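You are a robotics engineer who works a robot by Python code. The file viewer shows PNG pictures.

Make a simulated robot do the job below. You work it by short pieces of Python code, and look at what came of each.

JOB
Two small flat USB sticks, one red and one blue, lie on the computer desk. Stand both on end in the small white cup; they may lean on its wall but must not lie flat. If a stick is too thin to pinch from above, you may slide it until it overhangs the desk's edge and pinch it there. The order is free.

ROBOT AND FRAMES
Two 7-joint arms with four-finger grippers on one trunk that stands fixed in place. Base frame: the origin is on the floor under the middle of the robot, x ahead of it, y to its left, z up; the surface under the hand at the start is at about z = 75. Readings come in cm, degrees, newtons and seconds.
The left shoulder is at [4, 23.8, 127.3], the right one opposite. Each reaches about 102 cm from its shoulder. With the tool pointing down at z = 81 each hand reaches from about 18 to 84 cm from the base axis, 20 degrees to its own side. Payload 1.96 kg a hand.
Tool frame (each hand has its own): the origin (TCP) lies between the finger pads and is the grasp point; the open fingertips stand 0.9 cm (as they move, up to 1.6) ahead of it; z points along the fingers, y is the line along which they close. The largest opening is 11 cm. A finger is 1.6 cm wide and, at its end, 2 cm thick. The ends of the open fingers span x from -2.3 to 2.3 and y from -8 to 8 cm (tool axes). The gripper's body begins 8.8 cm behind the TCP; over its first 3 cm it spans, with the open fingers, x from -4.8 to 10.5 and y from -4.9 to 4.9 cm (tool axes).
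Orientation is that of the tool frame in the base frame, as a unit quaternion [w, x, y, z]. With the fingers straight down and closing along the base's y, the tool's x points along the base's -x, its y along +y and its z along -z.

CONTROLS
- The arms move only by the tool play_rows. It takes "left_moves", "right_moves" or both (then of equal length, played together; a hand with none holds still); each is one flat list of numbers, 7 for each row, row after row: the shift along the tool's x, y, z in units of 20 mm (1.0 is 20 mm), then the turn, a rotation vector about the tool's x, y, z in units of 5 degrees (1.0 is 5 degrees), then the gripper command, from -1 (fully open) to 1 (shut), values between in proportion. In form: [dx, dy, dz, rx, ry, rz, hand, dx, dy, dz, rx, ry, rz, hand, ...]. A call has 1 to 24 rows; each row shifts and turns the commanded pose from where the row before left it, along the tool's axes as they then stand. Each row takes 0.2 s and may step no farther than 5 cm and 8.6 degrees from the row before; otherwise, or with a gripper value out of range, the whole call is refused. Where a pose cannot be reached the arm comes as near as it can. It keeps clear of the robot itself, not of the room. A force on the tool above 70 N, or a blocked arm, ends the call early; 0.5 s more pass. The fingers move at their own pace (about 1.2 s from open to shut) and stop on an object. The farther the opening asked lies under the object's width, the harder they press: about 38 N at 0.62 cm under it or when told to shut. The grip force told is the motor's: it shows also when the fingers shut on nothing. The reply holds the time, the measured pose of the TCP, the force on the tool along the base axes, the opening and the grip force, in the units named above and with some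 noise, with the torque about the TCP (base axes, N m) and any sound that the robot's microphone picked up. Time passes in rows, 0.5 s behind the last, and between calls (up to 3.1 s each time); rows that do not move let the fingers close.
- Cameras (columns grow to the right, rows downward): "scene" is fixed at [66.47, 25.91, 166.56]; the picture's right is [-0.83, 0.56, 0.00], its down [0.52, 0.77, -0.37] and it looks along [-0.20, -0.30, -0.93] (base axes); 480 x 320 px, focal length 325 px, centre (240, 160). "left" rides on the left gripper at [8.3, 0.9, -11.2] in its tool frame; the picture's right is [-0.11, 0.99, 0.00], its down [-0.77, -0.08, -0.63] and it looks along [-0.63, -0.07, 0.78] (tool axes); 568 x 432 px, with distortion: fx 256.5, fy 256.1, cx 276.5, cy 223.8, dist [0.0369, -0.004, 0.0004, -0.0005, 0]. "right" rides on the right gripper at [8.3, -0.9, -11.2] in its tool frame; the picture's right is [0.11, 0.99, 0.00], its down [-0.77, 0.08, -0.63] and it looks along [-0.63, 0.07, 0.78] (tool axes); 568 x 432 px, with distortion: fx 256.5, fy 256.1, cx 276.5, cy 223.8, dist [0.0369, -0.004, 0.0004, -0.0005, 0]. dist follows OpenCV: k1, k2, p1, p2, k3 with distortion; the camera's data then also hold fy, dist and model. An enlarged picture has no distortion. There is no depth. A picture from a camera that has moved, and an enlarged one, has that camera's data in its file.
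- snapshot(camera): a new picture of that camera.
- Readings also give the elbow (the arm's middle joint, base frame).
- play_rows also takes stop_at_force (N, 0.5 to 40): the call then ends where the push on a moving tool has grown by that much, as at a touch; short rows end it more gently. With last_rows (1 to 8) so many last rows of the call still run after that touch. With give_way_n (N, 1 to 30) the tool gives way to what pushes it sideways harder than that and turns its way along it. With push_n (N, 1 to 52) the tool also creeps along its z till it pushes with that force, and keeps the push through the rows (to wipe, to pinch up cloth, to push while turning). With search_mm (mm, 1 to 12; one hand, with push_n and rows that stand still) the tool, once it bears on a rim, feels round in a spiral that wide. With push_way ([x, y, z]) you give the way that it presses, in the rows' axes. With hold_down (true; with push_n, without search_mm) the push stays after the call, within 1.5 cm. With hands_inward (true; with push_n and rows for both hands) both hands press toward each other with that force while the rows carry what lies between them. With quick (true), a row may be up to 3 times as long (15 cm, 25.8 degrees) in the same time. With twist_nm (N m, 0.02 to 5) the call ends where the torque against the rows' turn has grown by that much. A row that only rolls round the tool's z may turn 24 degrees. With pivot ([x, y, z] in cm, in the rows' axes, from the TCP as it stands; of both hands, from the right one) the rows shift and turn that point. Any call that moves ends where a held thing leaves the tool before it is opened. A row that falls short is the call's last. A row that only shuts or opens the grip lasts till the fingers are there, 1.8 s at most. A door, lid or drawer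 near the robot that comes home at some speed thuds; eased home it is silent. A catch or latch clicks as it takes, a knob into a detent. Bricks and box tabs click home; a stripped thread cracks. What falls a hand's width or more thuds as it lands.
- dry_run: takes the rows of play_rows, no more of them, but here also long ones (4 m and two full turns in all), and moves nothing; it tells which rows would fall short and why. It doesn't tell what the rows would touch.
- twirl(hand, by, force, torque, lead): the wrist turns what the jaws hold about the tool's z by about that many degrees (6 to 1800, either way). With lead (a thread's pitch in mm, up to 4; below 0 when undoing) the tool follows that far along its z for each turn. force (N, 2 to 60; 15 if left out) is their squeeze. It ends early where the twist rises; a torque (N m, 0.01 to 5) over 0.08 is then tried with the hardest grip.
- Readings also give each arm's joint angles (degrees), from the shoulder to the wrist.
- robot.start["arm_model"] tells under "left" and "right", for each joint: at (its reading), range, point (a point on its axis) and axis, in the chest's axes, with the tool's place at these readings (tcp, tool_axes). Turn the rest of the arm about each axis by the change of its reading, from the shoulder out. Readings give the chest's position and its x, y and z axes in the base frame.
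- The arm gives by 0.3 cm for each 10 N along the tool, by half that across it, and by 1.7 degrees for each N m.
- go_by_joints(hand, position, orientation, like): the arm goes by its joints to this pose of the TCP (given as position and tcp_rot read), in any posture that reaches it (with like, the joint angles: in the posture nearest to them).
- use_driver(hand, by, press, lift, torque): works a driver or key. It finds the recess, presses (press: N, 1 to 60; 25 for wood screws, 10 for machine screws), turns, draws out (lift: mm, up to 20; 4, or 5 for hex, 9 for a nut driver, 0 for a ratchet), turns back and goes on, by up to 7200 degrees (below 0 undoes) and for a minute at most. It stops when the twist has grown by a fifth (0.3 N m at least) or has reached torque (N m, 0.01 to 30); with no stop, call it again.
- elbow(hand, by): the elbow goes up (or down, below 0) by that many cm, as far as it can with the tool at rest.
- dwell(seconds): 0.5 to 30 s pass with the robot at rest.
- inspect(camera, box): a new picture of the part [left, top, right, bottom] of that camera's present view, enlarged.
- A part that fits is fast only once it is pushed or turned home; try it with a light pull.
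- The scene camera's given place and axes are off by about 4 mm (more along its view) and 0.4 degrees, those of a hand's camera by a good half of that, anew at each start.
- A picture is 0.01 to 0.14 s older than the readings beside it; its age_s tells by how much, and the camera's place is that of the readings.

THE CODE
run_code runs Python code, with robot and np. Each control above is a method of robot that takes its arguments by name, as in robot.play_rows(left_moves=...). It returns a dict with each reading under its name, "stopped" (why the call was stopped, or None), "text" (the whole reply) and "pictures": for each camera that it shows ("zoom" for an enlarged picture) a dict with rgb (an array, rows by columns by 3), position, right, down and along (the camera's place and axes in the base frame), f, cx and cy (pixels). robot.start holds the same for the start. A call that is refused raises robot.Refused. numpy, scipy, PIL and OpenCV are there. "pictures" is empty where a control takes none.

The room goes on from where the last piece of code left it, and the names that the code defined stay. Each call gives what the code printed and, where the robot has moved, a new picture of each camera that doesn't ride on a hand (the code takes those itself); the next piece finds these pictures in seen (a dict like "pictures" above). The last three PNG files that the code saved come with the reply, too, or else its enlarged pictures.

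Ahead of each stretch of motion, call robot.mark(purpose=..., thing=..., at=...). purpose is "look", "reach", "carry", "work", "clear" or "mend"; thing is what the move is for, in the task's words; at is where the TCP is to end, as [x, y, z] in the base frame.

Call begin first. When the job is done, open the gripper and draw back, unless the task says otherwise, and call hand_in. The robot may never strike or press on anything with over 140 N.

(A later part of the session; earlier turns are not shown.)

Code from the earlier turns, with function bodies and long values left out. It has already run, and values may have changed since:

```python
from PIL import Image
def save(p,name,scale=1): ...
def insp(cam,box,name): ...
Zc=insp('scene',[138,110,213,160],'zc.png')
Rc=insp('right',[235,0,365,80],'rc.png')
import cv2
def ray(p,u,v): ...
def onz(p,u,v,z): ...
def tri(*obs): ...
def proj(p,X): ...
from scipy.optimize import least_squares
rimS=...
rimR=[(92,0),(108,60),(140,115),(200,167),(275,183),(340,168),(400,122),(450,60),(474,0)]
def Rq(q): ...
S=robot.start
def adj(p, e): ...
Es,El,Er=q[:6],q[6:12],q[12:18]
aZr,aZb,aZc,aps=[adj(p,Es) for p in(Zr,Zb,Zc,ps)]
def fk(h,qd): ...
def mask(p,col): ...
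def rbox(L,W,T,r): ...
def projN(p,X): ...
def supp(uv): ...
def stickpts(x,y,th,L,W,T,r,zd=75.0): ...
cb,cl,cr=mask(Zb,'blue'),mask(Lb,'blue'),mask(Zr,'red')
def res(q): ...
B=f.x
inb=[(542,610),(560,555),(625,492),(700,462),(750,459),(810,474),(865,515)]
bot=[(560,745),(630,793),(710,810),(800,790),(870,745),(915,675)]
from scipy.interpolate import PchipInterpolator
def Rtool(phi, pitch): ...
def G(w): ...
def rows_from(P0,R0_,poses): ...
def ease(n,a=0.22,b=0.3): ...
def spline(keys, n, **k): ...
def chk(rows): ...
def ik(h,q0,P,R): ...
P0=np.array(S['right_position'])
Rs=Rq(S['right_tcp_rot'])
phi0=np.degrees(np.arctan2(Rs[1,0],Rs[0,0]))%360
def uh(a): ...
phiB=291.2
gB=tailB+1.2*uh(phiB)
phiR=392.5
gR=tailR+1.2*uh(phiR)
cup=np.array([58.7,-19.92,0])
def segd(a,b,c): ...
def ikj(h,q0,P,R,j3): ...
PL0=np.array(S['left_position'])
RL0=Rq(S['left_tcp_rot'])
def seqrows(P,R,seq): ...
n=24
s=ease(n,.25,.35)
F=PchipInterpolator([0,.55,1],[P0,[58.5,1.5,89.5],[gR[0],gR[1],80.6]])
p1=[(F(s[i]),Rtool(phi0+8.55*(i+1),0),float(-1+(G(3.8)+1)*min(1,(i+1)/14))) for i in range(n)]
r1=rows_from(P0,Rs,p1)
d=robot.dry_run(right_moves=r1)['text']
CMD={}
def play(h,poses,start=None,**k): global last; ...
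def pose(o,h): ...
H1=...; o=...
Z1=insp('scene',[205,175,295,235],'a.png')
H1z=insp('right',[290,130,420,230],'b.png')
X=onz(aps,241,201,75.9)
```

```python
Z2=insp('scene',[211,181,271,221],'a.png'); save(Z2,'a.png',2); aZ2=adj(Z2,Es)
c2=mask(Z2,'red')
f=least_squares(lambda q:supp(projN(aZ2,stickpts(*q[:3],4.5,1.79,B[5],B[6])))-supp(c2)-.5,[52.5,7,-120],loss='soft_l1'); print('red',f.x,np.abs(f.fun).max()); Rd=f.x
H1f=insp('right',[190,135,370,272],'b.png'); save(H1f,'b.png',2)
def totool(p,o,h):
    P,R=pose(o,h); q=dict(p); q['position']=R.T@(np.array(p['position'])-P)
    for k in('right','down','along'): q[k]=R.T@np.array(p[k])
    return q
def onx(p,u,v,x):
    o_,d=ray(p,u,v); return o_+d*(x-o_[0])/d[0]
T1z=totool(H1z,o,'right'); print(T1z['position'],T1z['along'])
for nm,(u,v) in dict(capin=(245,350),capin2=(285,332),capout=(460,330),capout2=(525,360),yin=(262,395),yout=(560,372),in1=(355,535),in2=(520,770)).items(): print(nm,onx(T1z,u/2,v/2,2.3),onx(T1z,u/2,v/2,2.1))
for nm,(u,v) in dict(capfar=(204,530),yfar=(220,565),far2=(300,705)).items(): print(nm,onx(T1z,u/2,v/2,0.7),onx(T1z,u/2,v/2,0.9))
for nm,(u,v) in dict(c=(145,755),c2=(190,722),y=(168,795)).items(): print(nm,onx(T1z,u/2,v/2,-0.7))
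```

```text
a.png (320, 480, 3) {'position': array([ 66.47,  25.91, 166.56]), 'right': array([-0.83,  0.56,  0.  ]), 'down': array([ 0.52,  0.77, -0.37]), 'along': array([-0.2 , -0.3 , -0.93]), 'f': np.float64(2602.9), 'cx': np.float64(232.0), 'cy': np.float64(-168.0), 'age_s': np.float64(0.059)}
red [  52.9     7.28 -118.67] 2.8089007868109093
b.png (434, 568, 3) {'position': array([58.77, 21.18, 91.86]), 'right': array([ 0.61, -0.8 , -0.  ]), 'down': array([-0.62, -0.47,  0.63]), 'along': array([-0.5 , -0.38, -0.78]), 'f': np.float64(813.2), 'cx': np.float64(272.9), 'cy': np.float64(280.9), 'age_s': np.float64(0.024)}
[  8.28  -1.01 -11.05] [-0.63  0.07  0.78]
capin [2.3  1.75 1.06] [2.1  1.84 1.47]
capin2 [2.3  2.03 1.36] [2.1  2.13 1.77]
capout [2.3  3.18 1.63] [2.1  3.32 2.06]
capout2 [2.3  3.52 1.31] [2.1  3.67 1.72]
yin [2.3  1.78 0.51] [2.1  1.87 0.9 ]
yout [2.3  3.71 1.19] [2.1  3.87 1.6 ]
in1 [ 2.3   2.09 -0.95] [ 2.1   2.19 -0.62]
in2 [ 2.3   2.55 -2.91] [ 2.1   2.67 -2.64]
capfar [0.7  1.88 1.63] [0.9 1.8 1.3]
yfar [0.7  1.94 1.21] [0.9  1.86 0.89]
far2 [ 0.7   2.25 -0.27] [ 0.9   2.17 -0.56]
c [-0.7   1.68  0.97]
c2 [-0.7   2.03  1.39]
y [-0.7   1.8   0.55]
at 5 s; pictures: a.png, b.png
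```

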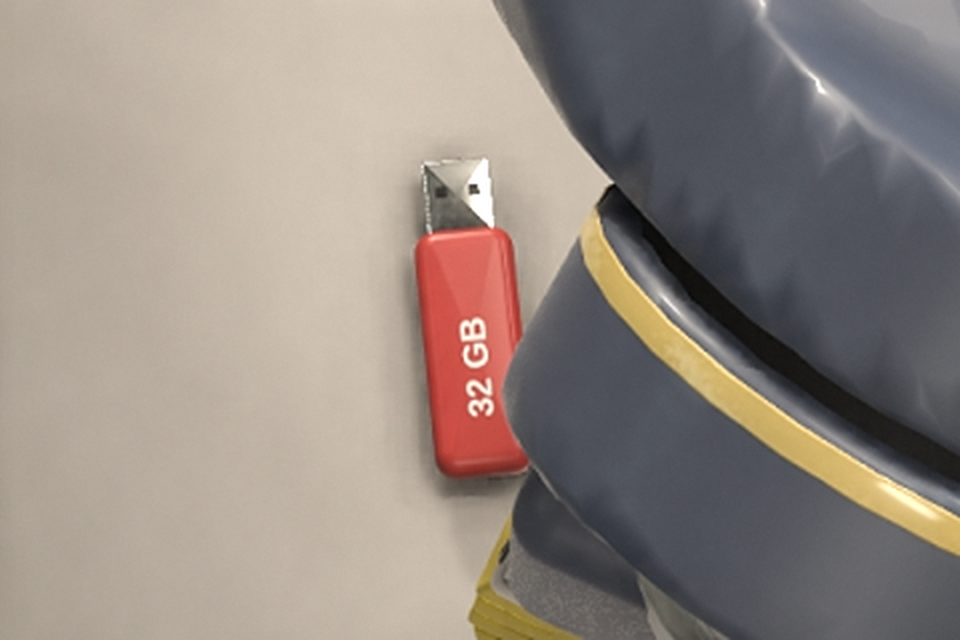

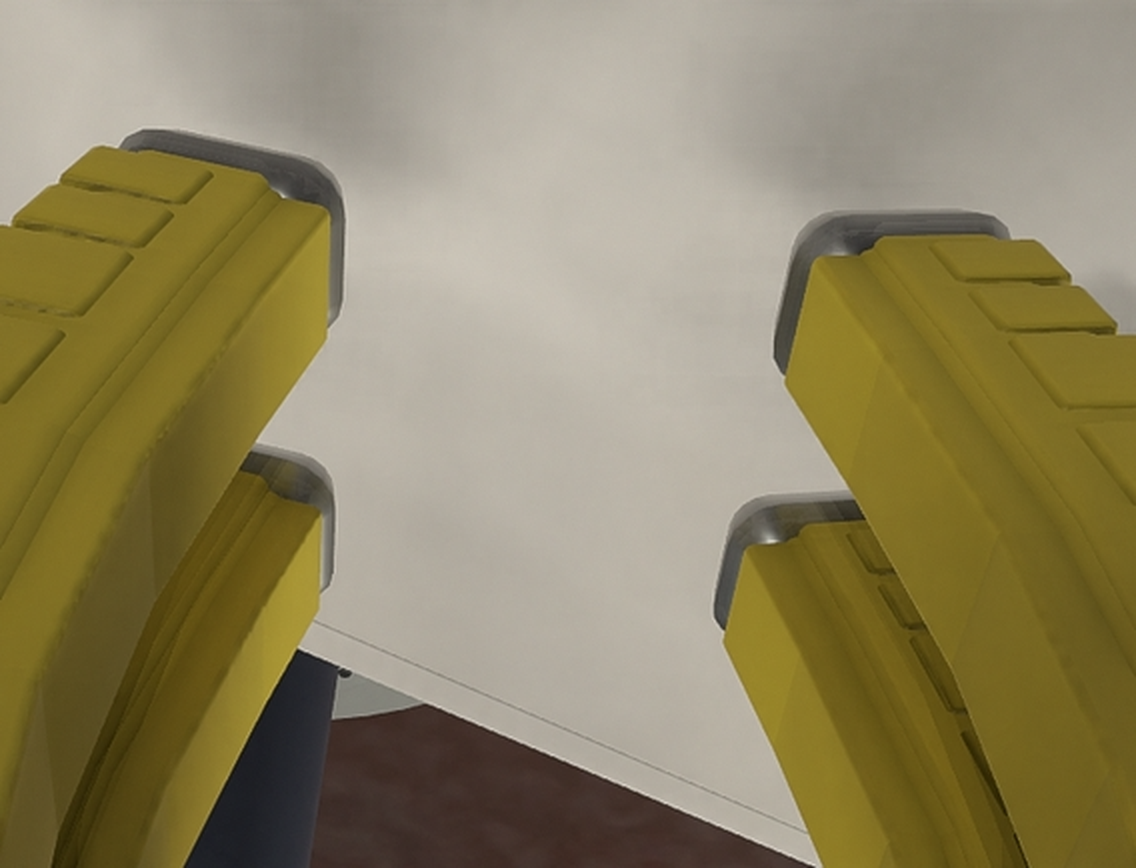

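```python
phiR=Rd[2]+540; tailR=np.array([Rd[0],Rd[1],0])+2.25*uh(phiR); gR=tailR+0.95*uh(phiR); print(phiR,gR)
Pc,Rc_=CMD['right']; ph=phi0+8.55*24
p2=spline([[0,*Pc,ph,0,G(3.8)],[1,gR[0],gR[1],79.0,phiR,0,G(3.0)]],6)
chk(rows_from(Pc,Rc_,p2)); d=robot.dry_run(right_moves=rows_from(Pc,Rc_,p2))['text']; print(d)
if 'every row' in d:
    robot.mark(purpose='reach',thing='red USB stick',at=[float(gR[0]),float(gR[1]),76.6])
    o=play('right',p2)
    H2=robot.snapshot(camera='right')['pictures']['right']; save(H2,'right.png',2)
    H2f=insp('right',[205,145,345,252],'b.png'); save(H2f,'b.png',2)
```

```text
421.33141940735317 [54.44 10.09  0.  ]
6 rows, max step 1.3563546436912584 cm 6.275347285598663 deg
every row is in reach
clock: 6.8
left_position: [58.48, 35.64, 103.62]
left_tcp_rot: [0.001, -0.051, 0.999, 0.0]
left_wrist_force: [-0.3, -1.8, -0.1]
left_ft_torque: [0.03, 0.0, -0.01]
left_width: 11.02
left_grasp_force: 0.0
left_joint angles: [73.7, 52.9, -67.7, 100.5, 126.2, -125.6, 95.1]
left_elbow: [32.26, 57.41, 120.24]
right_position: [54.33, 9.98, 79.11]
right_tcp_rot: [0.0, 0.858, 0.513, -0.001]
right_wrist_force: [0.4, -0.8, 1.0]
right_ft_torque: [0.01, 0.02, 0.0]
right_width: 3.08
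right_grasp_force: 3.8
right_joint angles: [52.0, 0.4, -72.2, 77.2, 88.5, -117.5, -133.7]
right_elbow: [39.34, -21.1, 101.06]
right joints allow a turn about the tool's z of: [310.0, -30.0]
chest position: [0.01, 0.03, 127.25]
chest axes: [[1.0, 0.0, 0.0], [0.0, 1.0, 0.0001], [0.0, -0.0001, 1.0]]
b.png (434, 568, 3) {'position': array([57.44, 17.81, 90.31]), 'right': array([ 0.93, -0.38,  0.  ]), 'down': array([-0.29, -0.72,  0.63]), 'along': array([-0.24, -0.58, -0.78]), 'f': np.float64(1041.0), 'cx': np.float64(289.8), 'cy': np.float64(319.2), 'age_s': np.float64(0.027)}
at 7 s; pictures: scene, right.png, b.png
```

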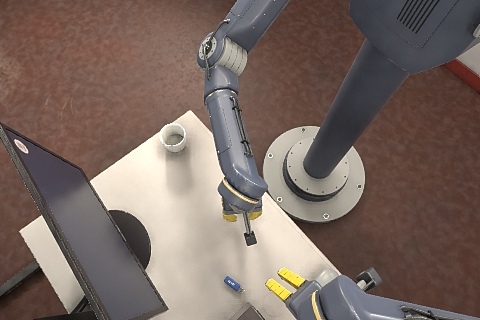

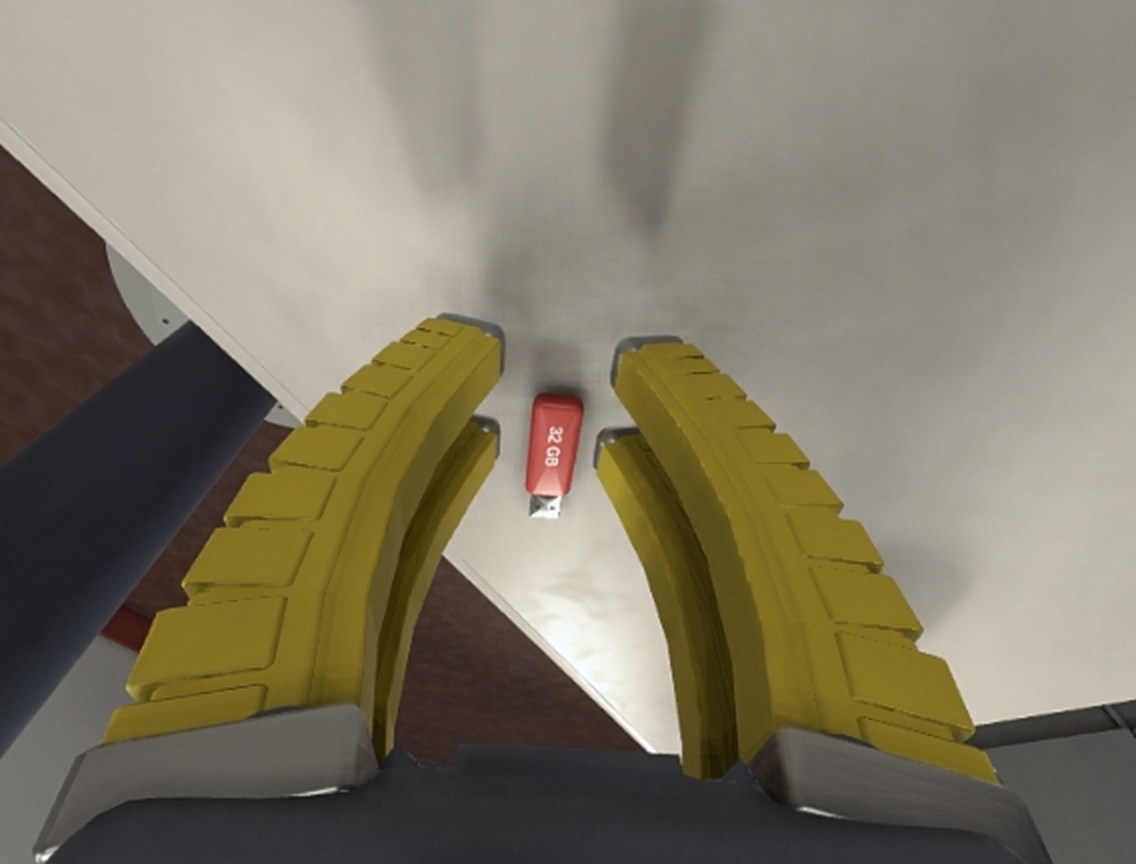

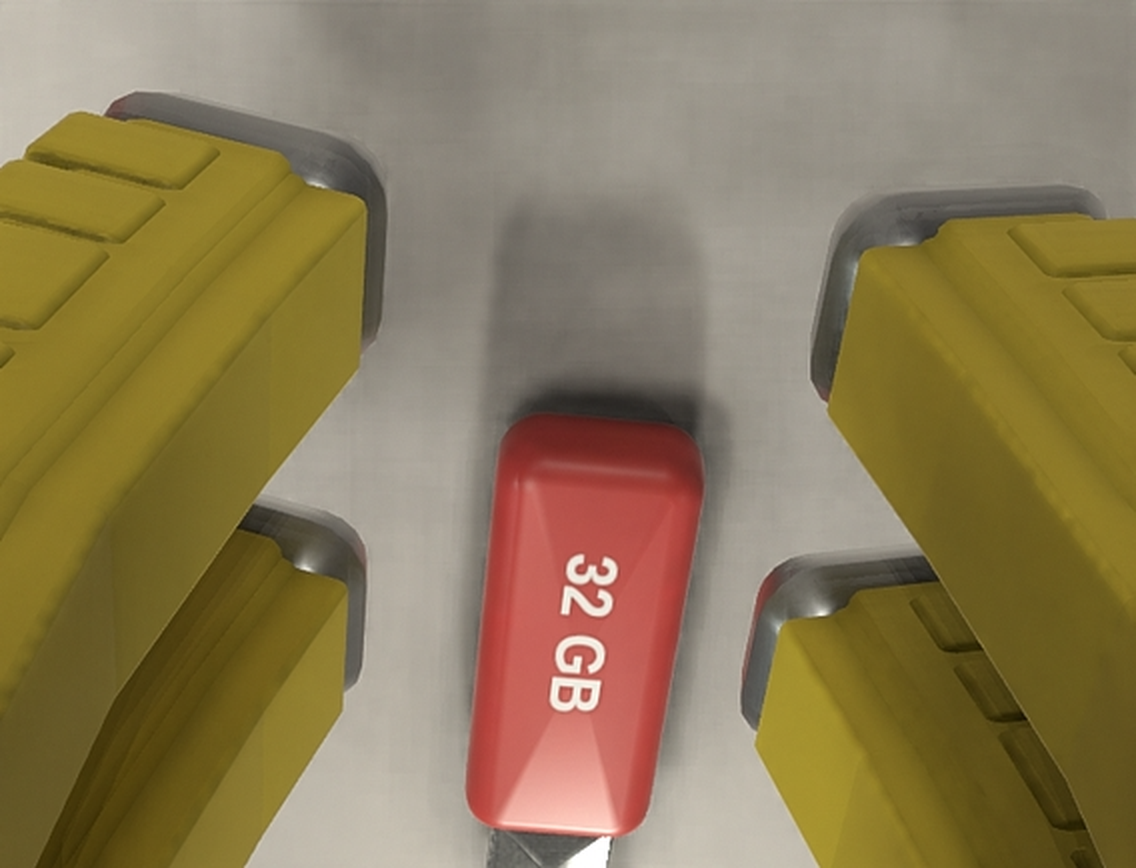

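```python
def mask2(p,col):
    a=np.asarray(p['rgb']).astype(float); r,g,b=a[...,0],a[...,1],a[...,2]
    m=((r>1.13*g)&(r>1.13*b)&(r>45)&(np.abs(g-b)<0.3*g)) if col=='red' else ((b>1.15*r)&(b>45))
    m=cv2.morphologyEx(m.astype(np.uint8),cv2.MORPH_OPEN,np.ones((5,5),np.uint8))
    cs,_=cv2.findContours(m,cv2.RETR_EXTERNAL,cv2.CHAIN_APPROX_NONE); c=max(cs,key=cv2.contourArea)
    return c[:,0,:].astype(float)+0.5
c3=mask2(H2f,'red'); print(c3.min(0)*2,c3.max(0)*2)
def res(q):
    x,y,th,L,W,T,r,zd_=q[:8]
    return np.r_[supp(projN(H2f,stickpts(x,y,th,L,W,T,r,zd_)))-supp(c3)-.5,supp(projN(aZr,stickpts(q[8],q[9],q[10],L,W,T,r)))-supp(cr)-.5]
f=least_squares(res,[52.9,7.28,-118.7,4.5,1.8,.9,.3,75,49.3,14.2,-147]); print(f.x,np.abs(f.fun).max()); Fq=f.x
P,R=pose(o,'right')
t=np.array([Fq[0],Fq[1],Fq[7]+Fq[5]/2])-Fq[3]/2*uh(Fq[2]); print('tail in tool',R.T@(t-P),'axis in tool',R.T@uh(Fq[2]))
T2=totool(H2f,o,'right')
for nm,(u,v),x in [('nearL',(364,200),2.3),('nearR',(862,253),2.3),('nearL2',(358,368),.7),('nearR2',(828,410),.7),('farL',(346,585),-.7),('farR',(784,622),-.7),('farL2',(342,708),-2.3),('farR2',(755,742),-2.3)]:
    o_,d_=ray(T2,u/2,v/2); print(nm,onx(T2,u/2,v/2,x),o_+d_*(0.6-o_[2])/d_[2])
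```

```text
[465. 411.] [705. 837.]
[  52.96    6.87 -118.36    4.48    1.8     1.04    0.4    75.24   49.32
   14.18 -147.49] 1.455933743280582
tail in tool [-1.14  0.27  3.35] axis in tool [-1. -0.  0.]
nearL [ 2.3  -1.65  0.4 ] [ 2.19 -1.66  0.6 ]
nearR [2.3  1.44 0.32] [2.15 1.5  0.6 ]
nearL2 [ 0.7  -1.68  1.03] [ 0.97 -1.65  0.6 ]
nearR2 [0.7  1.58 1.03] [0.97 1.49 0.6 ]
farL [-0.7  -1.66  0.41] [-0.85 -1.67  0.6 ]
farR [-0.7   1.46  0.39] [-0.86  1.5   0.6 ]
farL2 [-2.3  -1.68  0.92] [-2.02 -1.66  0.6 ]
farR2 [-2.3   1.54  0.9 ] [-2.04  1.48  0.6 ]
at 7 s; pictures: none, as the robot has not moved
```

```python
Pc,Rc_=CMD['right']; off=Pc-P; print('cmd-meas',off)
tgt=Pc+Rc_@np.array([-0.25,0.33,0])
g=G(3.0)
p3=[(np.r_[(Pc+(tgt-Pc)*a)[:2],z],Rc_,g) for a,z in[(.35,78.55),(.7,78.05),(.92,77.6),(1,77.25),(1,77.0)]]
p3+=[(np.r_[tgt[:2],z],Rc_,g) for z in np.arange(76.88,76.1,-0.11)]
o=play('right',p3,stop_at_force=3)
H3f=insp('right',[205,145,345,252],'b.png'); save(H3f,'b.png',2)
```

```text
cmd-meas [ 0.11  0.11 -0.11]
clock: 9.8
left_position: [58.48, 35.64, 103.62]
left_tcp_rot: [0.001, -0.051, 0.999, 0.0]
left_wrist_force: [0.8, -0.6, -0.6]
left_ft_torque: [-0.02, 0.01, -0.04]
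left_width: 11.02
left_grasp_force: 0.2
left_joint angles: [73.8, 52.8, -67.7, 100.5, 126.2, -125.6, 95.2]
left_elbow: [32.17, 57.44, 120.41]
right_position: [54.45, 9.73, 76.4]
right_tcp_rot: [0.001, 0.86, 0.511, 0.0]
right_wrist_force: [-0.5, 0.7, 0.8]
right_ft_torque: [-0.01, -0.01, -0.01]
right_width: 3.08
right_grasp_force: 4.1
right_joint angles: [50.3, 0.2, -72.3, 74.4, 84.8, -113.9, -137.4]
right_elbow: [38.51, -20.87, 99.79]
right joints allow a turn about the tool's z of: [320.0, -30.0]
chest position: [0.01, 0.04, 127.25]
chest axes: [[1.0, 0.0, 0.0], [0.0, 1.0, 0.0], [0.0, 0.0, 1.0]]
stopped in row 12 (right hand): the force on the tool changed by as much as was asked; the commanded pose now lies on the row's line, as far along as the tool got
b.png (434, 568, 3) {'position': array([57.81, 17.51, 87.69]), 'right': array([ 0.92, -0.38, -0.  ]), 'down': array([-0.3 , -0.72,  0.63]), 'along': array([-0.24, -0.58, -0.78]), 'f': np.float64(1041.0), 'cx': np.float64(289.8), 'cy': np.float64(319.2), 'age_s': np.float64(0.024)}
at 10 s; pictures: scene, b.png
```

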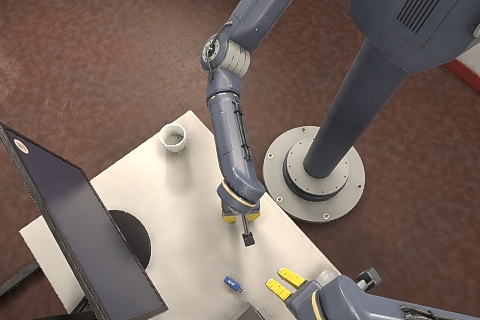

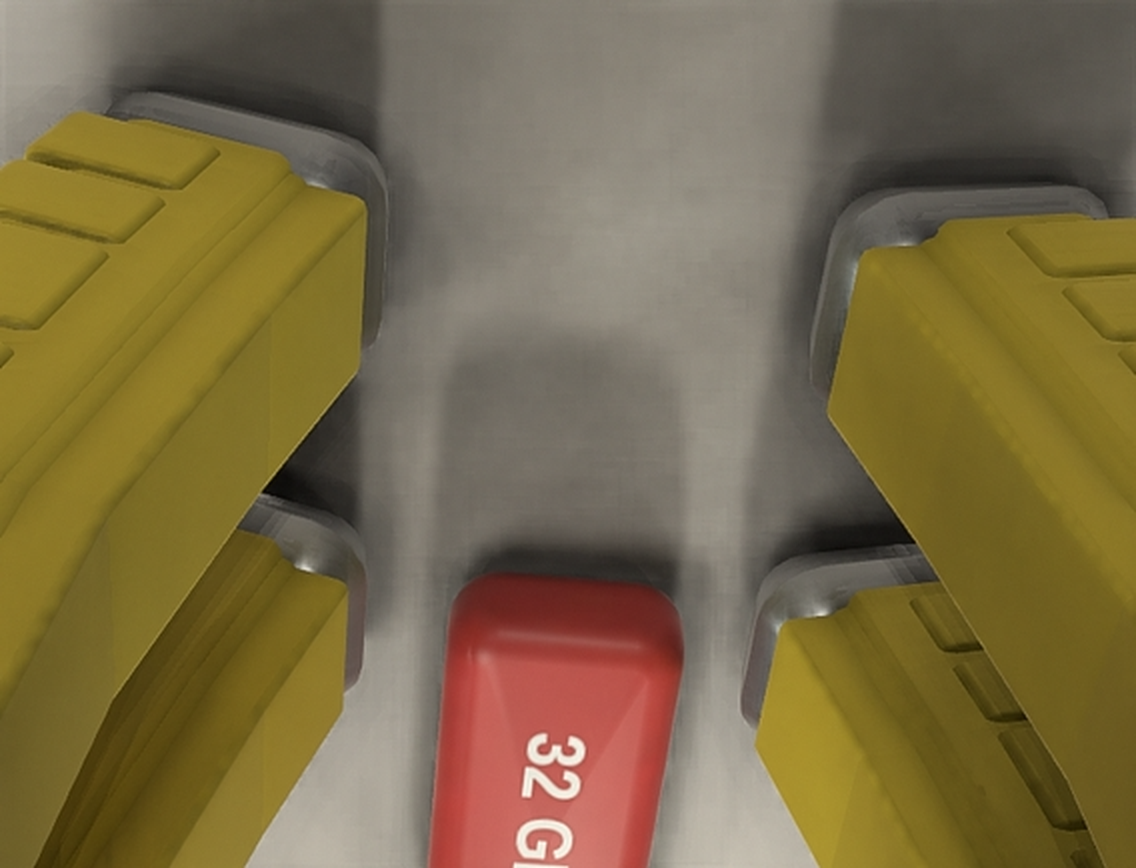

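```python
Pc,Rc_=pose(o,'right'); CMD['right']=(Pc,Rc_)
gs=G(1.3)
o=play('right',[(Pc+[0,0,-0.04],Rc_,gs)]+[(Pc+[0,0,-0.04],Rc_,gs)]*3)
H4f=insp('right',[205,160,345,285],'b.png'); save(H4f,'b.png',2)
```

```text
clock: 10.8
left_position: [58.48, 35.64, 103.62]
left_tcp_rot: [0.001, -0.051, 0.999, 0.0]
left_wrist_force: [0.7, 0.6, -0.7]
left_ft_torque: [0.0, -0.01, 0.02]
left_width: 11.02
left_grasp_force: 0.0
left_joint angles: [73.8, 52.8, -67.7, 100.5, 126.2, -125.6, 95.2]
left_elbow: [32.37, 57.22, 120.46]
right_position: [54.42, 9.75, 76.45]
right_tcp_rot: [0.001, 0.86, 0.51, 0.0]
right_wrist_force: [-0.7, 0.3, 0.5]
right_ft_torque: [-0.01, -0.01, -0.01]
right_width: 1.76
right_grasp_force: 13.0
right_joint angles: [50.3, 0.2, -72.3, 74.5, 84.8, -114.0, -137.2]
right_elbow: [38.96, -20.9, 99.72]
right joints allow a turn about the tool's z of: [320.0, -30.0]
chest position: [0.01, 0.04, 127.25]
chest axes: [[1.0, 0.0, 0.0], [0.0, 1.0, 0.0], [0.0, 0.0, 1.0]]
stopped in row 1 (right hand): the held thing left the tool; the commanded pose is now the measured one
b.png (434, 568, 3) {'position': array([57.68, 17.44, 87.68]), 'right': array([ 0.92, -0.38, -0.  ]), 'down': array([-0.29, -0.72,  0.63]), 'along': array([-0.24, -0.58, -0.77]), 'f': np.float64(891.0), 'cx': np.float64(288.9), 'cy': np.float64(221.4), 'age_s': np.float64(0.017)}
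at 11 s; pictures: scene, b.png
```

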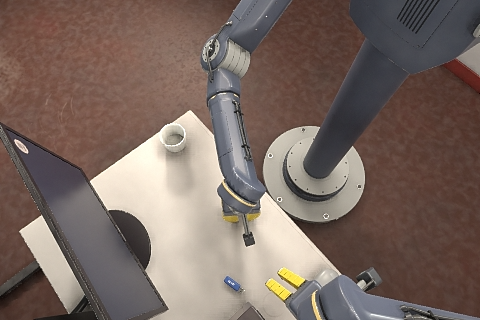

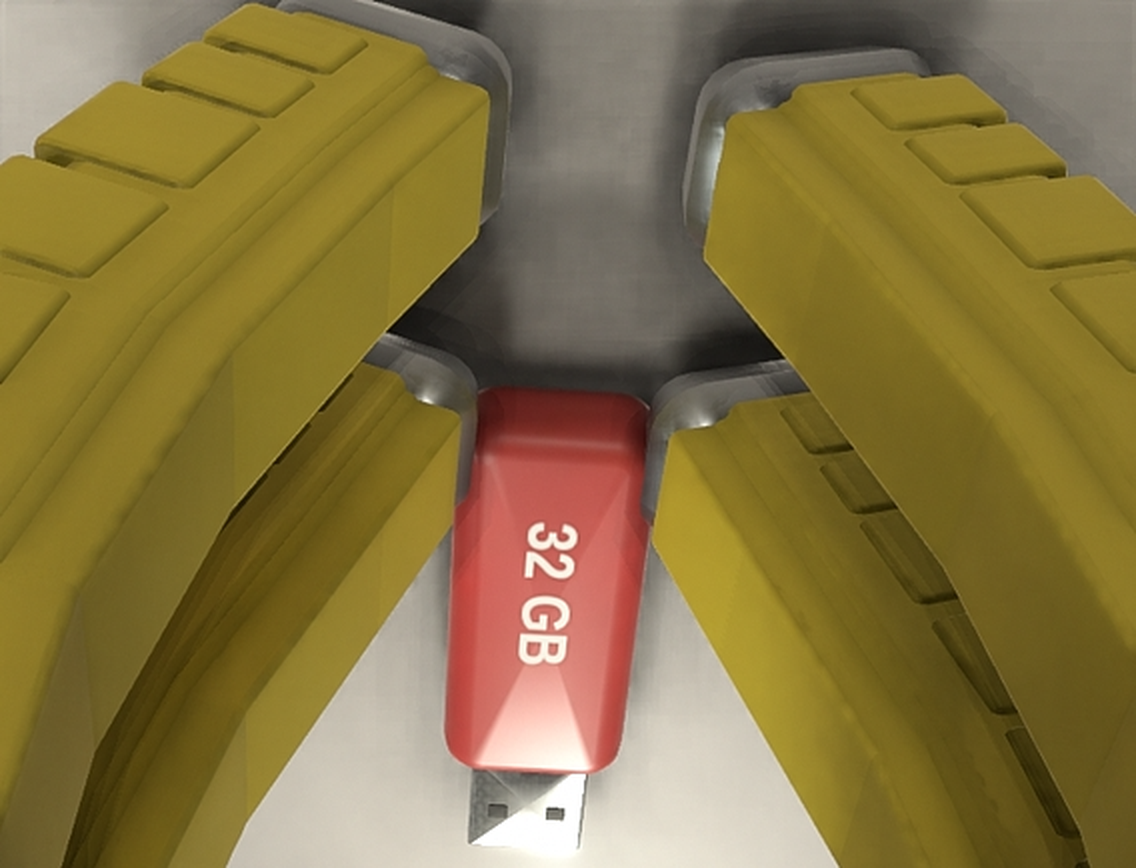

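```python
Pc,Rc_=pose(o,'right'); CMD['right']=(Pc,Rc_)
phP=385; 
robot.mark(purpose='carry',thing='red USB stick',at=[60.3,-19.2,83.2])
o=play('right',[(Pc,Rc_,gs)]*2+[(Pc+[0,0,z],Rc_,gs) for z in(.25,.8,1.7,2.6,3.2)])
H5f=insp('right',[205,160,345,285],'b.png'); save(H5f,'b.png',2)
```

```text
clock: 12.6
left_position: [58.48, 35.64, 103.61]
left_tcp_rot: [0.001, -0.051, 0.999, 0.0]
left_wrist_force: [-0.1, -0.3, -0.2]
left_ft_torque: [0.01, 0.01, -0.01]
left_width: 11.02
left_grasp_force: 0.0
left_joint angles: [73.8, 52.8, -67.7, 100.5, 126.2, -125.6, 95.2]
left_elbow: [32.37, 57.22, 120.46]
right_position: [54.59, 9.79, 79.83]
right_tcp_rot: [0.001, 0.86, 0.51, 0.0]
right_wrist_force: [-0.4, 0.9, -0.3]
right_ft_torque: [0.0, 0.0, -0.03]
right_width: 1.71
right_grasp_force: 16.9
right_joint angles: [52.7, 1.0, -72.5, 78.1, 89.7, -117.9, -132.7]
right_elbow: [40.03, -21.21, 101.15]
right joints allow a turn about the tool's z of: [300.0, -30.0]
chest position: [0.01, 0.04, 127.25]
chest axes: [[1.0, 0.0, 0.0], [0.0, 1.0, 0.0], [0.0, 0.0, 1.0]]
b.png (434, 568, 3) {'position': array([57.62, 17.55, 90.96]), 'right': array([ 0.93, -0.38, -0.  ]), 'down': array([-0.29, -0.72,  0.63]), 'along': array([-0.24, -0.58, -0.78]), 'f': np.float64(891.0), 'cx': np.float64(288.9), 'cy': np.float64(221.4), 'age_s': np.float64(0.019)}
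at 13 s; pictures: scene, b.png
```

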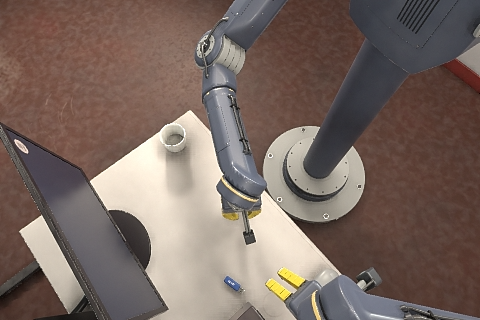

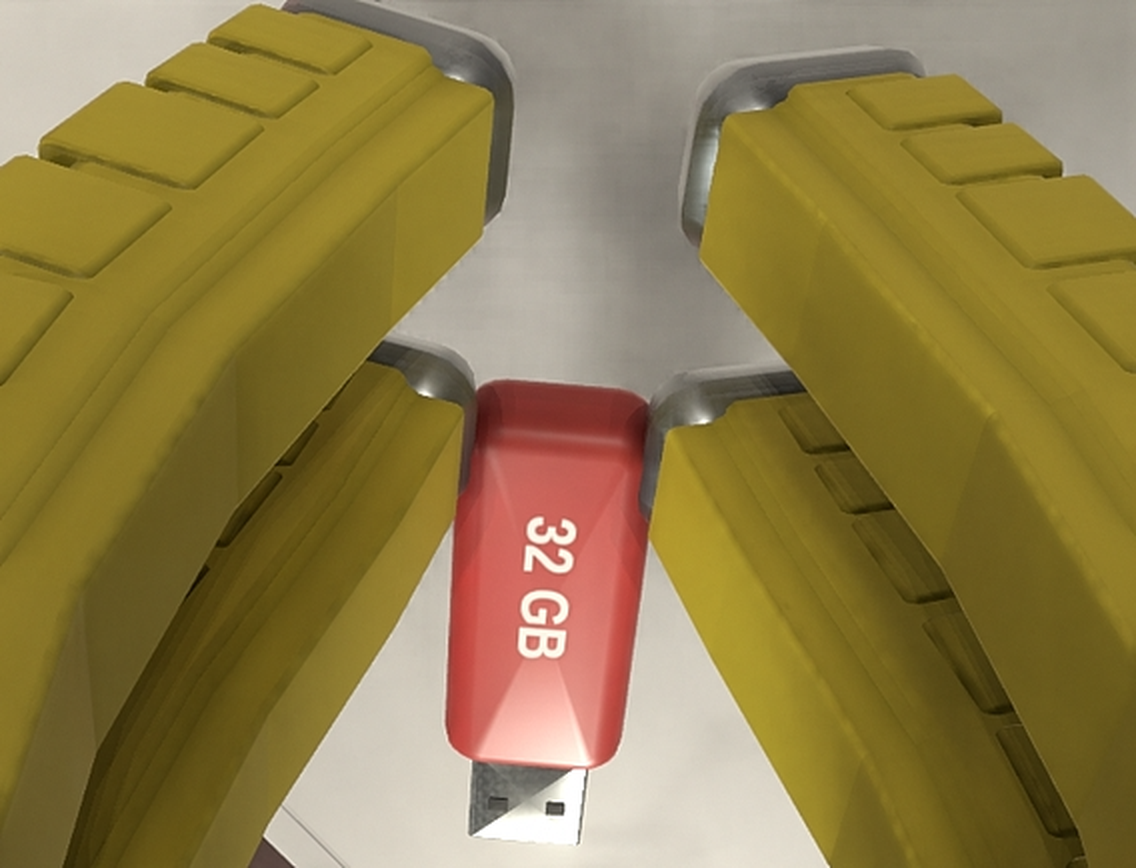

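```python
def onzt(p,u,v,z):
    o_,d=ray(p,u,v); return o_+d*(z-o_[2])/d[2]
T5=totool(H5f,o,'right'); print(T5['position'])
a,b=onzt(T5,468/2,838/2,0.72),onzt(T5,580/2,845/2,0.72); print('plug corners',a,b,np.linalg.norm(a-b))
Zc2=insp('scene',[138,110,213,160],'a.png')
def shift(p,q,box=None):
    a=cv2.cvtColor(np.asarray(p['rgb']).astype(np.uint8),cv2.COLOR_RGB2GRAY); b=cv2.cvtColor(np.asarray(q['rgb']).astype(np.uint8),cv2.COLOR_RGB2GRAY)
    l,t,r,bt=box; m=cv2.matchTemplate(b,a[t:bt,l:r],cv2.TM_CCOEFF_NORMED); _,v,_,loc=cv2.minMaxLoc(m); return loc[0]-l,loc[1]-t,round(v,2)
sh=shift(Zc,Zc2,(130,75,315,275)); print('cup shift px',sh)
Pc,Rc_=CMD['right']; hov=cup+2.2*uh(phP)
p4=spline([[0,*Pc,phiR,0,gs],[.3,56,3,85.5,412,18,gs],[.7,59.3,-11,89.0,394,55,gs],[1,hov[0],hov[1],88.0,phP,73,gs]],18)
r=rows_from(Pc,Rc_,p4); chk(r); d=robot.dry_run(right_moves=r)['text']; print(d)
print([ (p+R_@[-6.6,0,.95]).round(1).tolist() for p,R_,_ in p4])
if 'every row' in d and abs(sh[0])+abs(sh[1])<4:
    o=play('right',p4)
    H6=robot.snapshot(camera='right')['pictures']['right']; save(H6,'right.png',2)
    Z6=insp('scene',[123,90,213,160],'a.png'); save(Z6,'a.png',2)
```

```text
[  8.25  -1.04 -11.14]
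plug corners [-6.71 -0.56  0.72] [-6.69  0.61  0.72] 1.1749410339777446
a.png (320, 480, 3) {'position': array([ 66.47,  25.91, 166.56]), 'right': array([-0.83,  0.56,  0.  ]), 'down': array([ 0.52,  0.77, -0.37]), 'along': array([-0.2 , -0.3 , -0.93]), 'f': np.float64(2082.3), 'cx': np.float64(652.8), 'cy': np.float64(320.0), 'age_s': np.float64(0.121)}
cup shift px (0, 0, 0.94)
18 rows, max step 2.818167328139208 cm 7.910429541863261 deg
every row is in reach
[[51.3, 3.7, 79.0], [51.4, 3.1, 79.7], [51.5, 2.2, 80.5], [51.7, 0.8, 81.5], [52.0, -0.6, 82.2], [52.4, -2.1, 82.6], [53.0, -3.8, 82.9], [53.7, -5.8, 83.1], [54.5, -7.8, 83.2], [55.5, -9.9, 83.2], [56.4, -11.8, 83.2], [57.2, -13.5, 82.9], [57.9, -15.1, 82.6], [58.6, -16.6, 82.3], [59.1, -17.8, 82.0], [59.4, -18.6, 81.8], [59.7, -19.1, 81.5], [59.8, -19.4, 81.4]]
clock: 16.6
left_position: [58.48, 35.64, 103.62]
left_tcp_rot: [0.001, -0.051, 0.999, 0.0]
left_wrist_force: [0.2, 0.1, -0.4]
left_ft_torque: [0.0, 0.0, 0.0]
left_width: 11.02
left_grasp_force: 0.1
left_joint angles: [73.8, 52.9, -67.7, 100.5, 126.2, -125.6, 95.1]
left_elbow: [32.4, 57.41, 120.33]
right_position: [60.81, -18.99, 87.97]
right_tcp_rot: [-0.13, 0.784, 0.176, 0.58]
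right_wrist_force: [-0.2, 0.0, 0.5]
right_ft_torque: [0.05, -0.02, 0.02]
right_width: 1.71
right_grasp_force: 16.2
right_joint angles: [10.0, 35.7, -31.5, 112.9, 18.6, -34.8, -143.7]
right_elbow: [12.89, -48.28, 91.28]
right joints allow a turn about the tool's z of: [190.0, -150.0]
chest position: [0.01, 0.04, 127.25]
chest axes: [[1.0, 0.0, 0.0], [0.0, 1.0, 0.0], [0.0, 0.0, 1.0]]
a.png (320, 480, 3) {'position': array([ 66.47,  25.91, 166.56]), 'right': array([-0.83,  0.56,  0.  ]), 'down': array([ 0.52,  0.77, -0.37]), 'along': array([-0.2 , -0.3 , -0.93]), 'f': np.float64(1487.4), 'cx': np.float64(569.1), 'cy': np.float64(320.0), 'age_s': np.float64(0.087)}
at 17 s; pictures: scene, right.png, a.png
```

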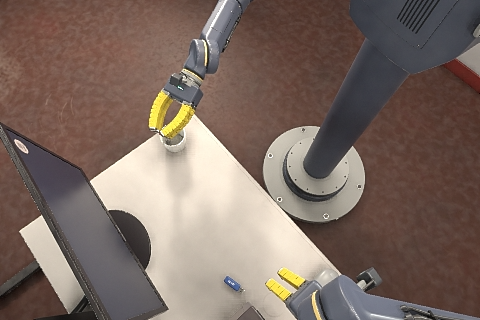

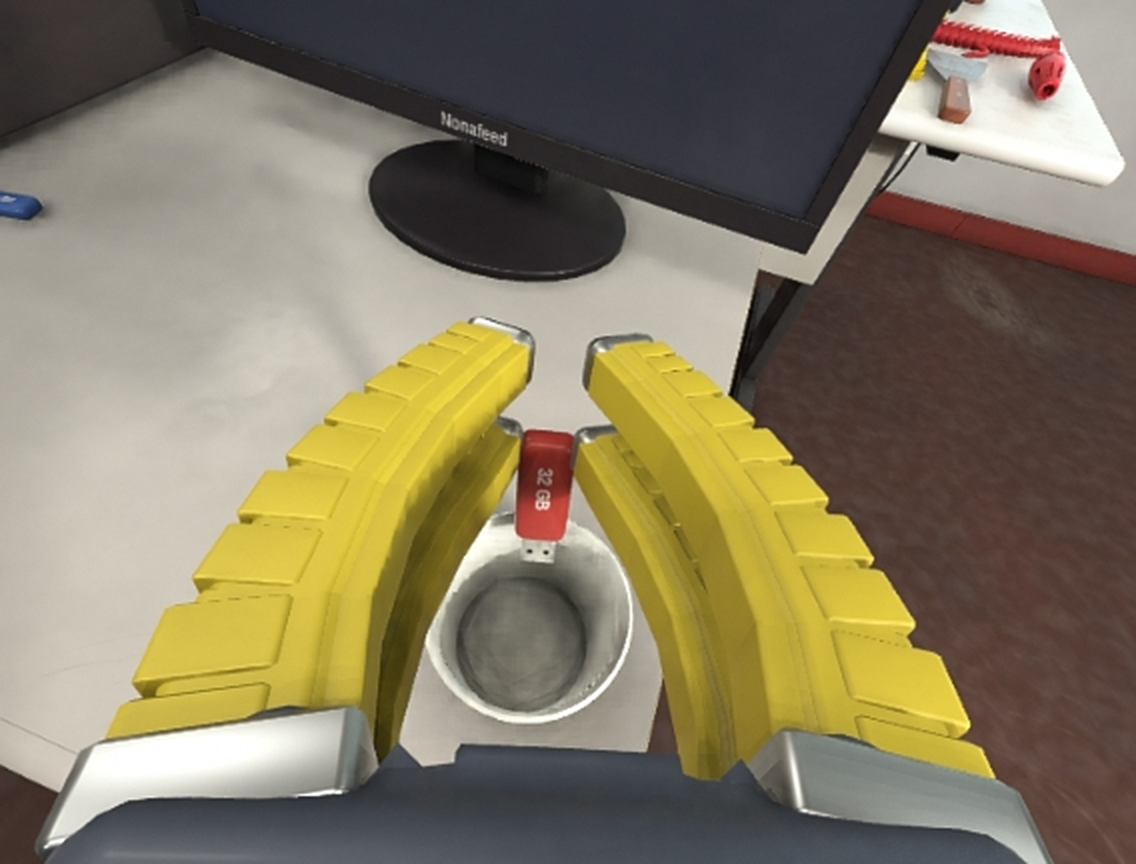

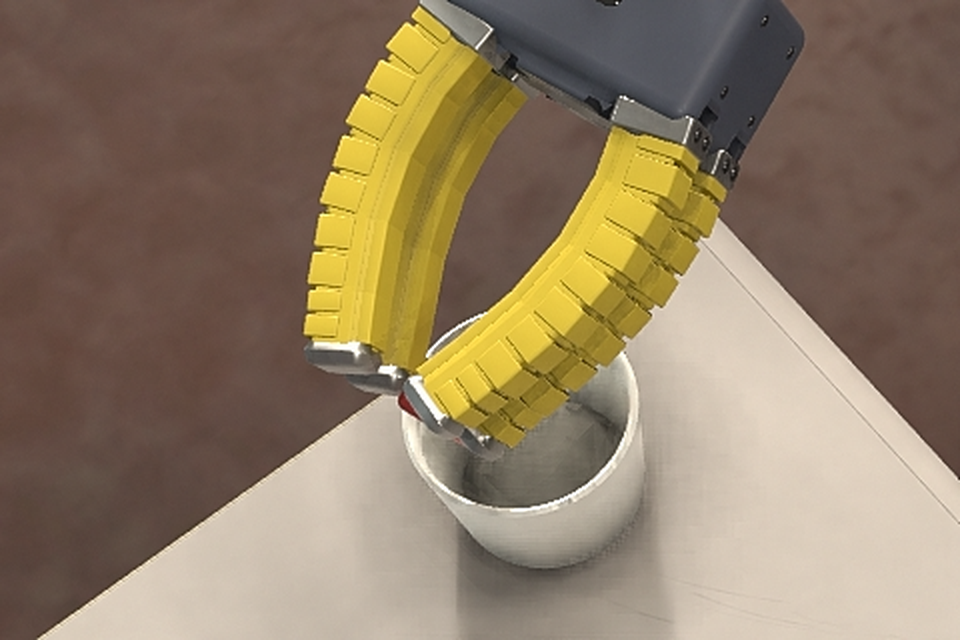

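```python
H6z=insp('right',[190,235,345,370],'b.png'); save(H6z,'b.png',2)
H6f=insp('right',[205,160,345,285],'c.png'); save(H6f,'c.png',2)
im=cv2.resize(np.asarray(H6z['rgb']).astype(np.uint8),None,fx=2,fy=2,interpolation=cv2.INTER_CUBIC)
for rr,z,col in((3.78,80.2,(255,0,0)),(3.52,80.2,(0,160,0)),(2.9,75.25,(0,0,255))):
    for a in range(0,360,10):
        u=proj(H6z,cup+rr*uh(a)+[0,0,z])*2; cv2.circle(im,(int(u[0]),int(u[1])),2,col,-1)
Image.fromarray(im).save('ov.png')
```

```text
b.png (434, 568, 3) {'position': array([ 52.95, -21.8 ,  99.24]), 'right': array([ 0.45, -0.89,  0.1 ]), 'down': array([-0.71, -0.43, -0.55]), 'along': array([ 0.53,  0.18, -0.83]), 'f': np.float64(833.4), 'cx': np.float64(312.8), 'cy': np.float64(-36.3), 'age_s': np.float64(0.018)}
c.png (434, 568, 3) {'position': array([ 52.95, -21.8 ,  99.24]), 'right': array([ 0.45, -0.89,  0.1 ]), 'down': array([-0.71, -0.43, -0.55]), 'along': array([ 0.53,  0.18, -0.83]), 'f': np.float64(891.0), 'cx': np.float64(288.9), 'cy': np.float64(221.4), 'age_s': np.float64(0.018)}
at 17 s; pictures: b.png, c.png, ov.png
```

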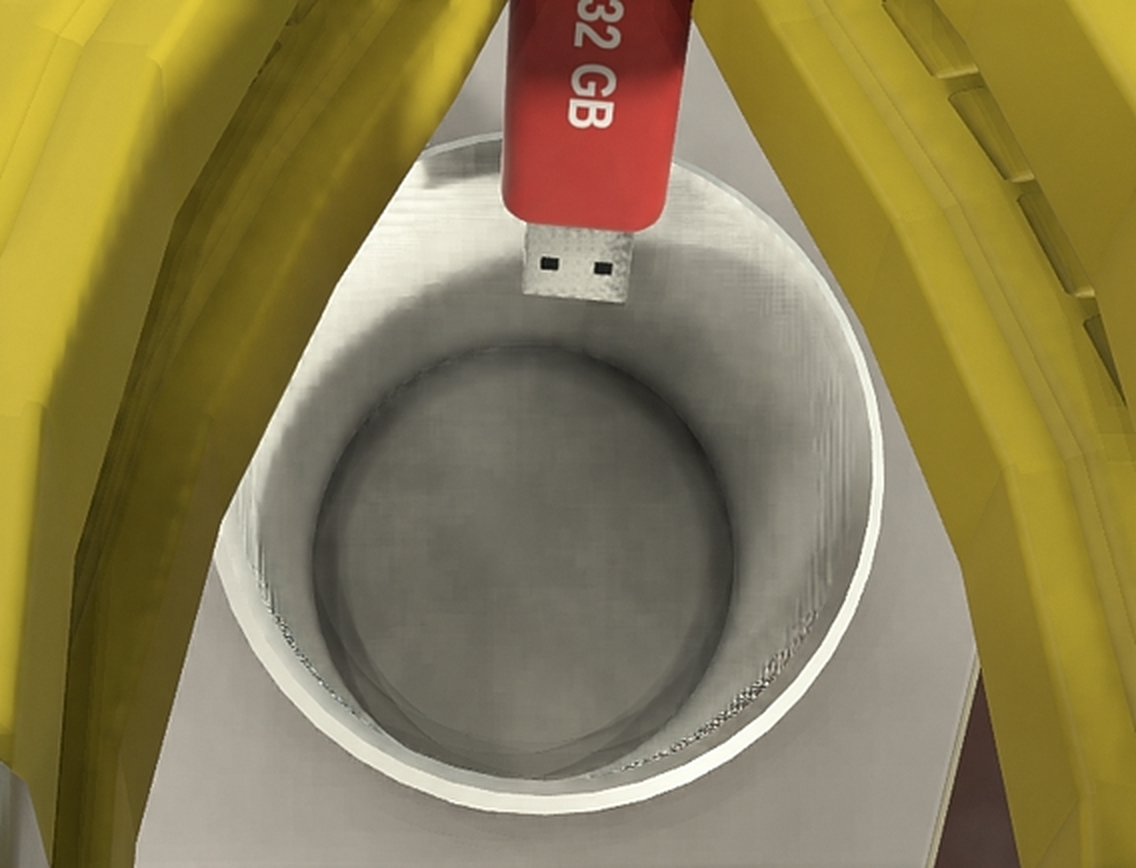

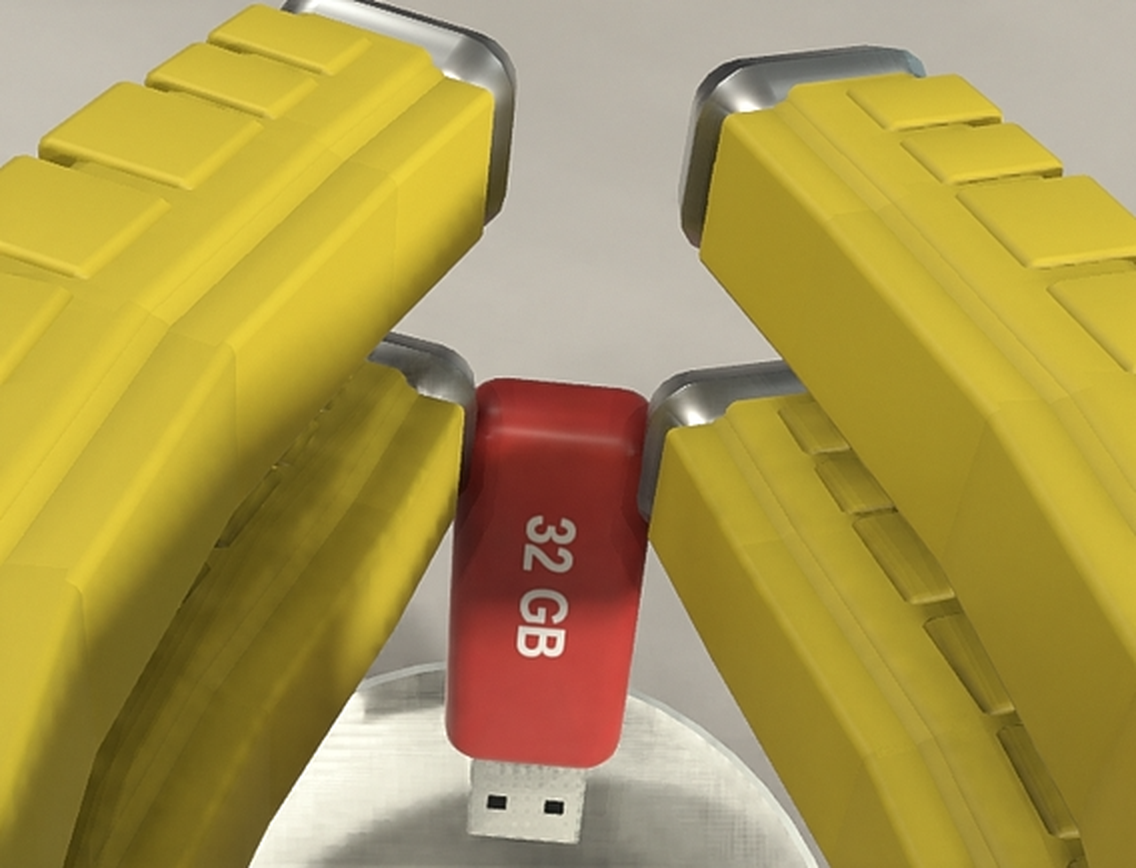

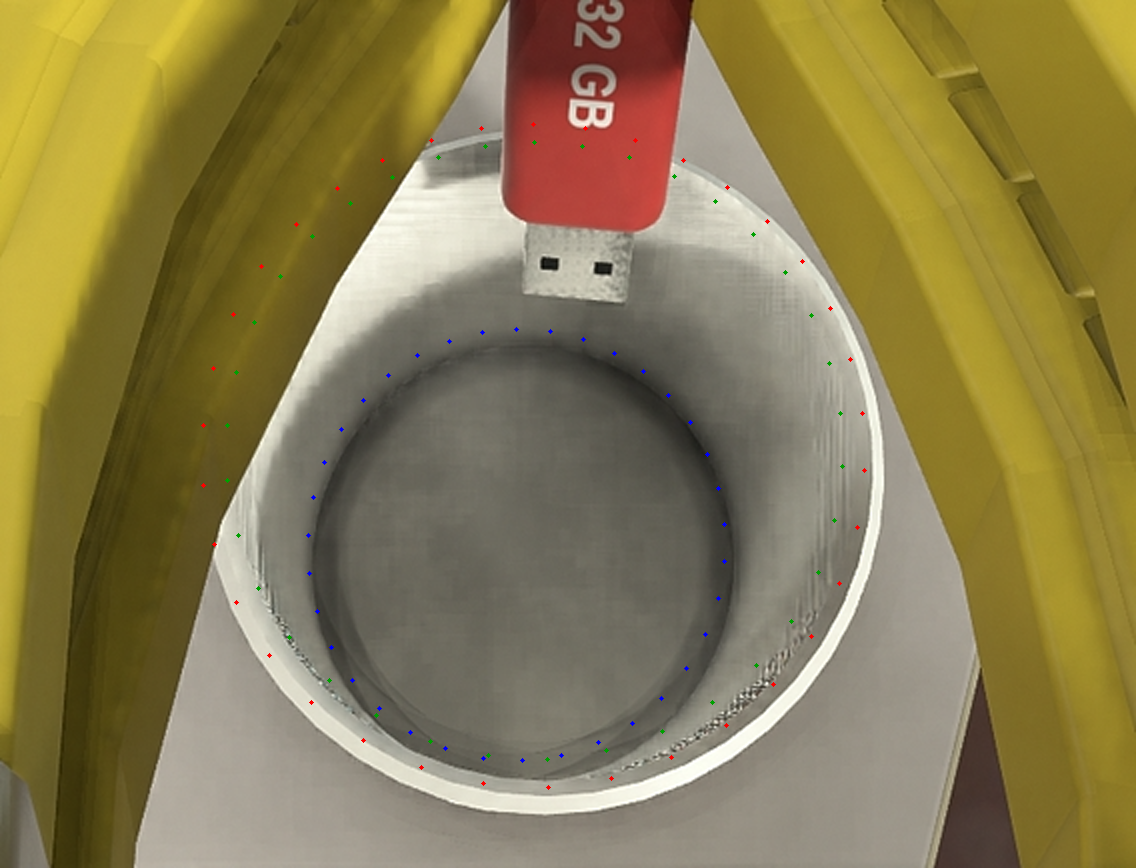

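```python
rim6=[(440,144),(495,132),(690,164),(760,211),(830,290),(872,380),(884,460),(872,560),(830,660),(760,740),(660,797),(545,814),(430,795),(330,738),(255,655),(218,570)]
fl6=[(313,560),(330,470),(390,390),(450,355),(520,344),(600,362),(680,420),(725,500),(734,570),(710,670),(650,740),(350,690)]
def res(q):
    cx,cy,z,r,zf,rf=q[:6]; e=q[6:12]; es=Es+np.r_[q[12:14],0,0,0,0]; o=list(e/[.18,.18,.18,.12,.12,.2])+list(q[12:14]/.1)
    for p,pp,s in((adj(Zc,es),rimS,.06),(adj(Rc,e),rimR,.06),(adj(H6z,e),[(u/2,v/2) for u,v in rim6],.04)):
        for u,v in pp: o.append((np.hypot(*(onz(p,u,v,z)[:2]-[cx,cy]))-r)/s)
    for p,pp,s in((adj(Zc,es),[(u/3,v/3) for u,v in inb],.08),(adj(H6z,e),[(u/2,v/2) for u,v in fl6],.06)):
        for u,v in pp: o.append((np.hypot(*(onz(p,u,v,zf)[:2]-[cx,cy]))-rf)/s)
    for u,v in bot: o.append((np.hypot(*(onz(adj(Zc,es),u/3,v/3,75)[:2]-[cx,cy]))-q[14])/.08)
    return o
f=least_squares(res,np.r_[58.7,-19.9,80.2,3.78,75.25,2.9,np.zeros(8),3.27]); print(f.x, np.abs(f.fun).max()); print(np.sqrt(np.diag(np.linalg.inv(f.jac.T@f.jac))))
for z in(80.2,80.5,80.8):
    g_=least_squares(lambda q:[np.hypot(*(onz(H6z,u/2,v/2,z)[:2]-q[:2]))-q[2] for u,v in rim6],[57,-18,4]); print(z,g_.x)
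P,R=pose(o,'right'); print(P,CMD['right'][0],R[:,2],CMD['right'][1][:,2])
```

```text
[ 58.66 -20.04  80.44   3.79  75.2    2.91   0.07   0.05  -0.03  -0.04
  -0.05   0.24   0.11  -0.02   3.23] 1.3047387486594917
[0.08 0.05 0.14 0.02 0.19 0.03 0.14 0.15 0.17 0.06 0.07 0.13 0.06 0.03
 0.06]
80.2 [ 58.61 -20.1    3.87]
80.5 [ 58.52 -20.12   3.81]
80.8 [ 58.43 -20.15   3.75]
[ 60.81 -18.99  87.97] [ 60.69 -18.99  88.  ] [ 0.86  0.41 -0.29] [ 0.87  0.4  -0.29]
at 17 s; pictures: none, as the robot has not moved
```

```python
cup=np.array([58.62,-20.05,0]); Pc,Rc_=CMD['right']; off=Pc-P
tg=cup+2.4*uh(phP)+[0,0,83.3]+off; print(tg)
p5=[(Pc+(tg-Pc)*a,Rc_,gs) for a in(.08,.19,.3,.41,.52,.63,.73,.82,.89,.94,.975,1)]
o=play('right',p5,stop_at_force=3)
H7z=insp('right',[180,170,370,345],'b.png'); save(H7z,'b.png',2)
Z7=insp('scene',[133,100,208,160],'a.png'); save(Z7,'a.png',2)
L7=robot.snapshot(camera='left')['pictures']['left']; print(proj(L7,cup+[0,0,80]))
```

```text
[ 60.68 -19.04  83.33]
clock: 19.4
left_position: [58.48, 35.64, 103.62]
left_tcp_rot: [0.001, -0.051, 0.999, 0.0]
left_wrist_force: [0.4, 0.1, -0.1]
left_ft_torque: [0.0, 0.03, 0.03]
left_width: 11.02
left_grasp_force: 0.0
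left_joint angles: [73.8, 52.8, -67.7, 100.5, 126.2, -125.6, 95.1]
left_elbow: [32.58, 57.33, 120.5]
right_position: [60.88, -18.92, 83.41]
right_tcp_rot: [-0.13, 0.784, 0.176, 0.58]
right_wrist_force: [0.0, -0.2, 0.5]
right_ft_torque: [-0.01, -0.03, 0.0]
right_width: 1.71
right_grasp_force: 16.4
right_joint angles: [8.1, 33.5, -31.8, 106.7, 14.7, -27.3, -146.9]
right_elbow: [11.76, -47.02, 90.08]
right joints allow a turn about the tool's z of: [200.0, -150.0]
chest position: [0.01, 0.04, 127.25]
chest axes: [[1.0, 0.0, 0.0], [0.0, 1.0, 0.0], [0.0, 0.0, 1.0]]
b.png (434, 568, 3) {'position': array([ 53.01, -21.64,  94.54]), 'right': array([ 0.45, -0.89,  0.1 ]), 'down': array([-0.71, -0.43, -0.55]), 'along': array([ 0.53,  0.18, -0.83]), 'f': np.float64(639.2), 'cx': np.float64(287.4), 'cy': np.float64(134.0), 'age_s': np.float64(0.04)}
a.png (320, 480, 3) {'position': array([ 66.47,  25.91, 166.56]), 'right': array([-0.83,  0.56,  0.  ]), 'down': array([ 0.52,  0.77, -0.37]), 'along': array([-0.2 , -0.3 , -0.93]), 'f': np.float64(1735.3), 'cx': np.float64(610.7), 'cy': np.float64(320.0), 'age_s': np.float64(0.075)}
[-201.1    93.29]
at 19 s; pictures: scene, b.png, a.png
```

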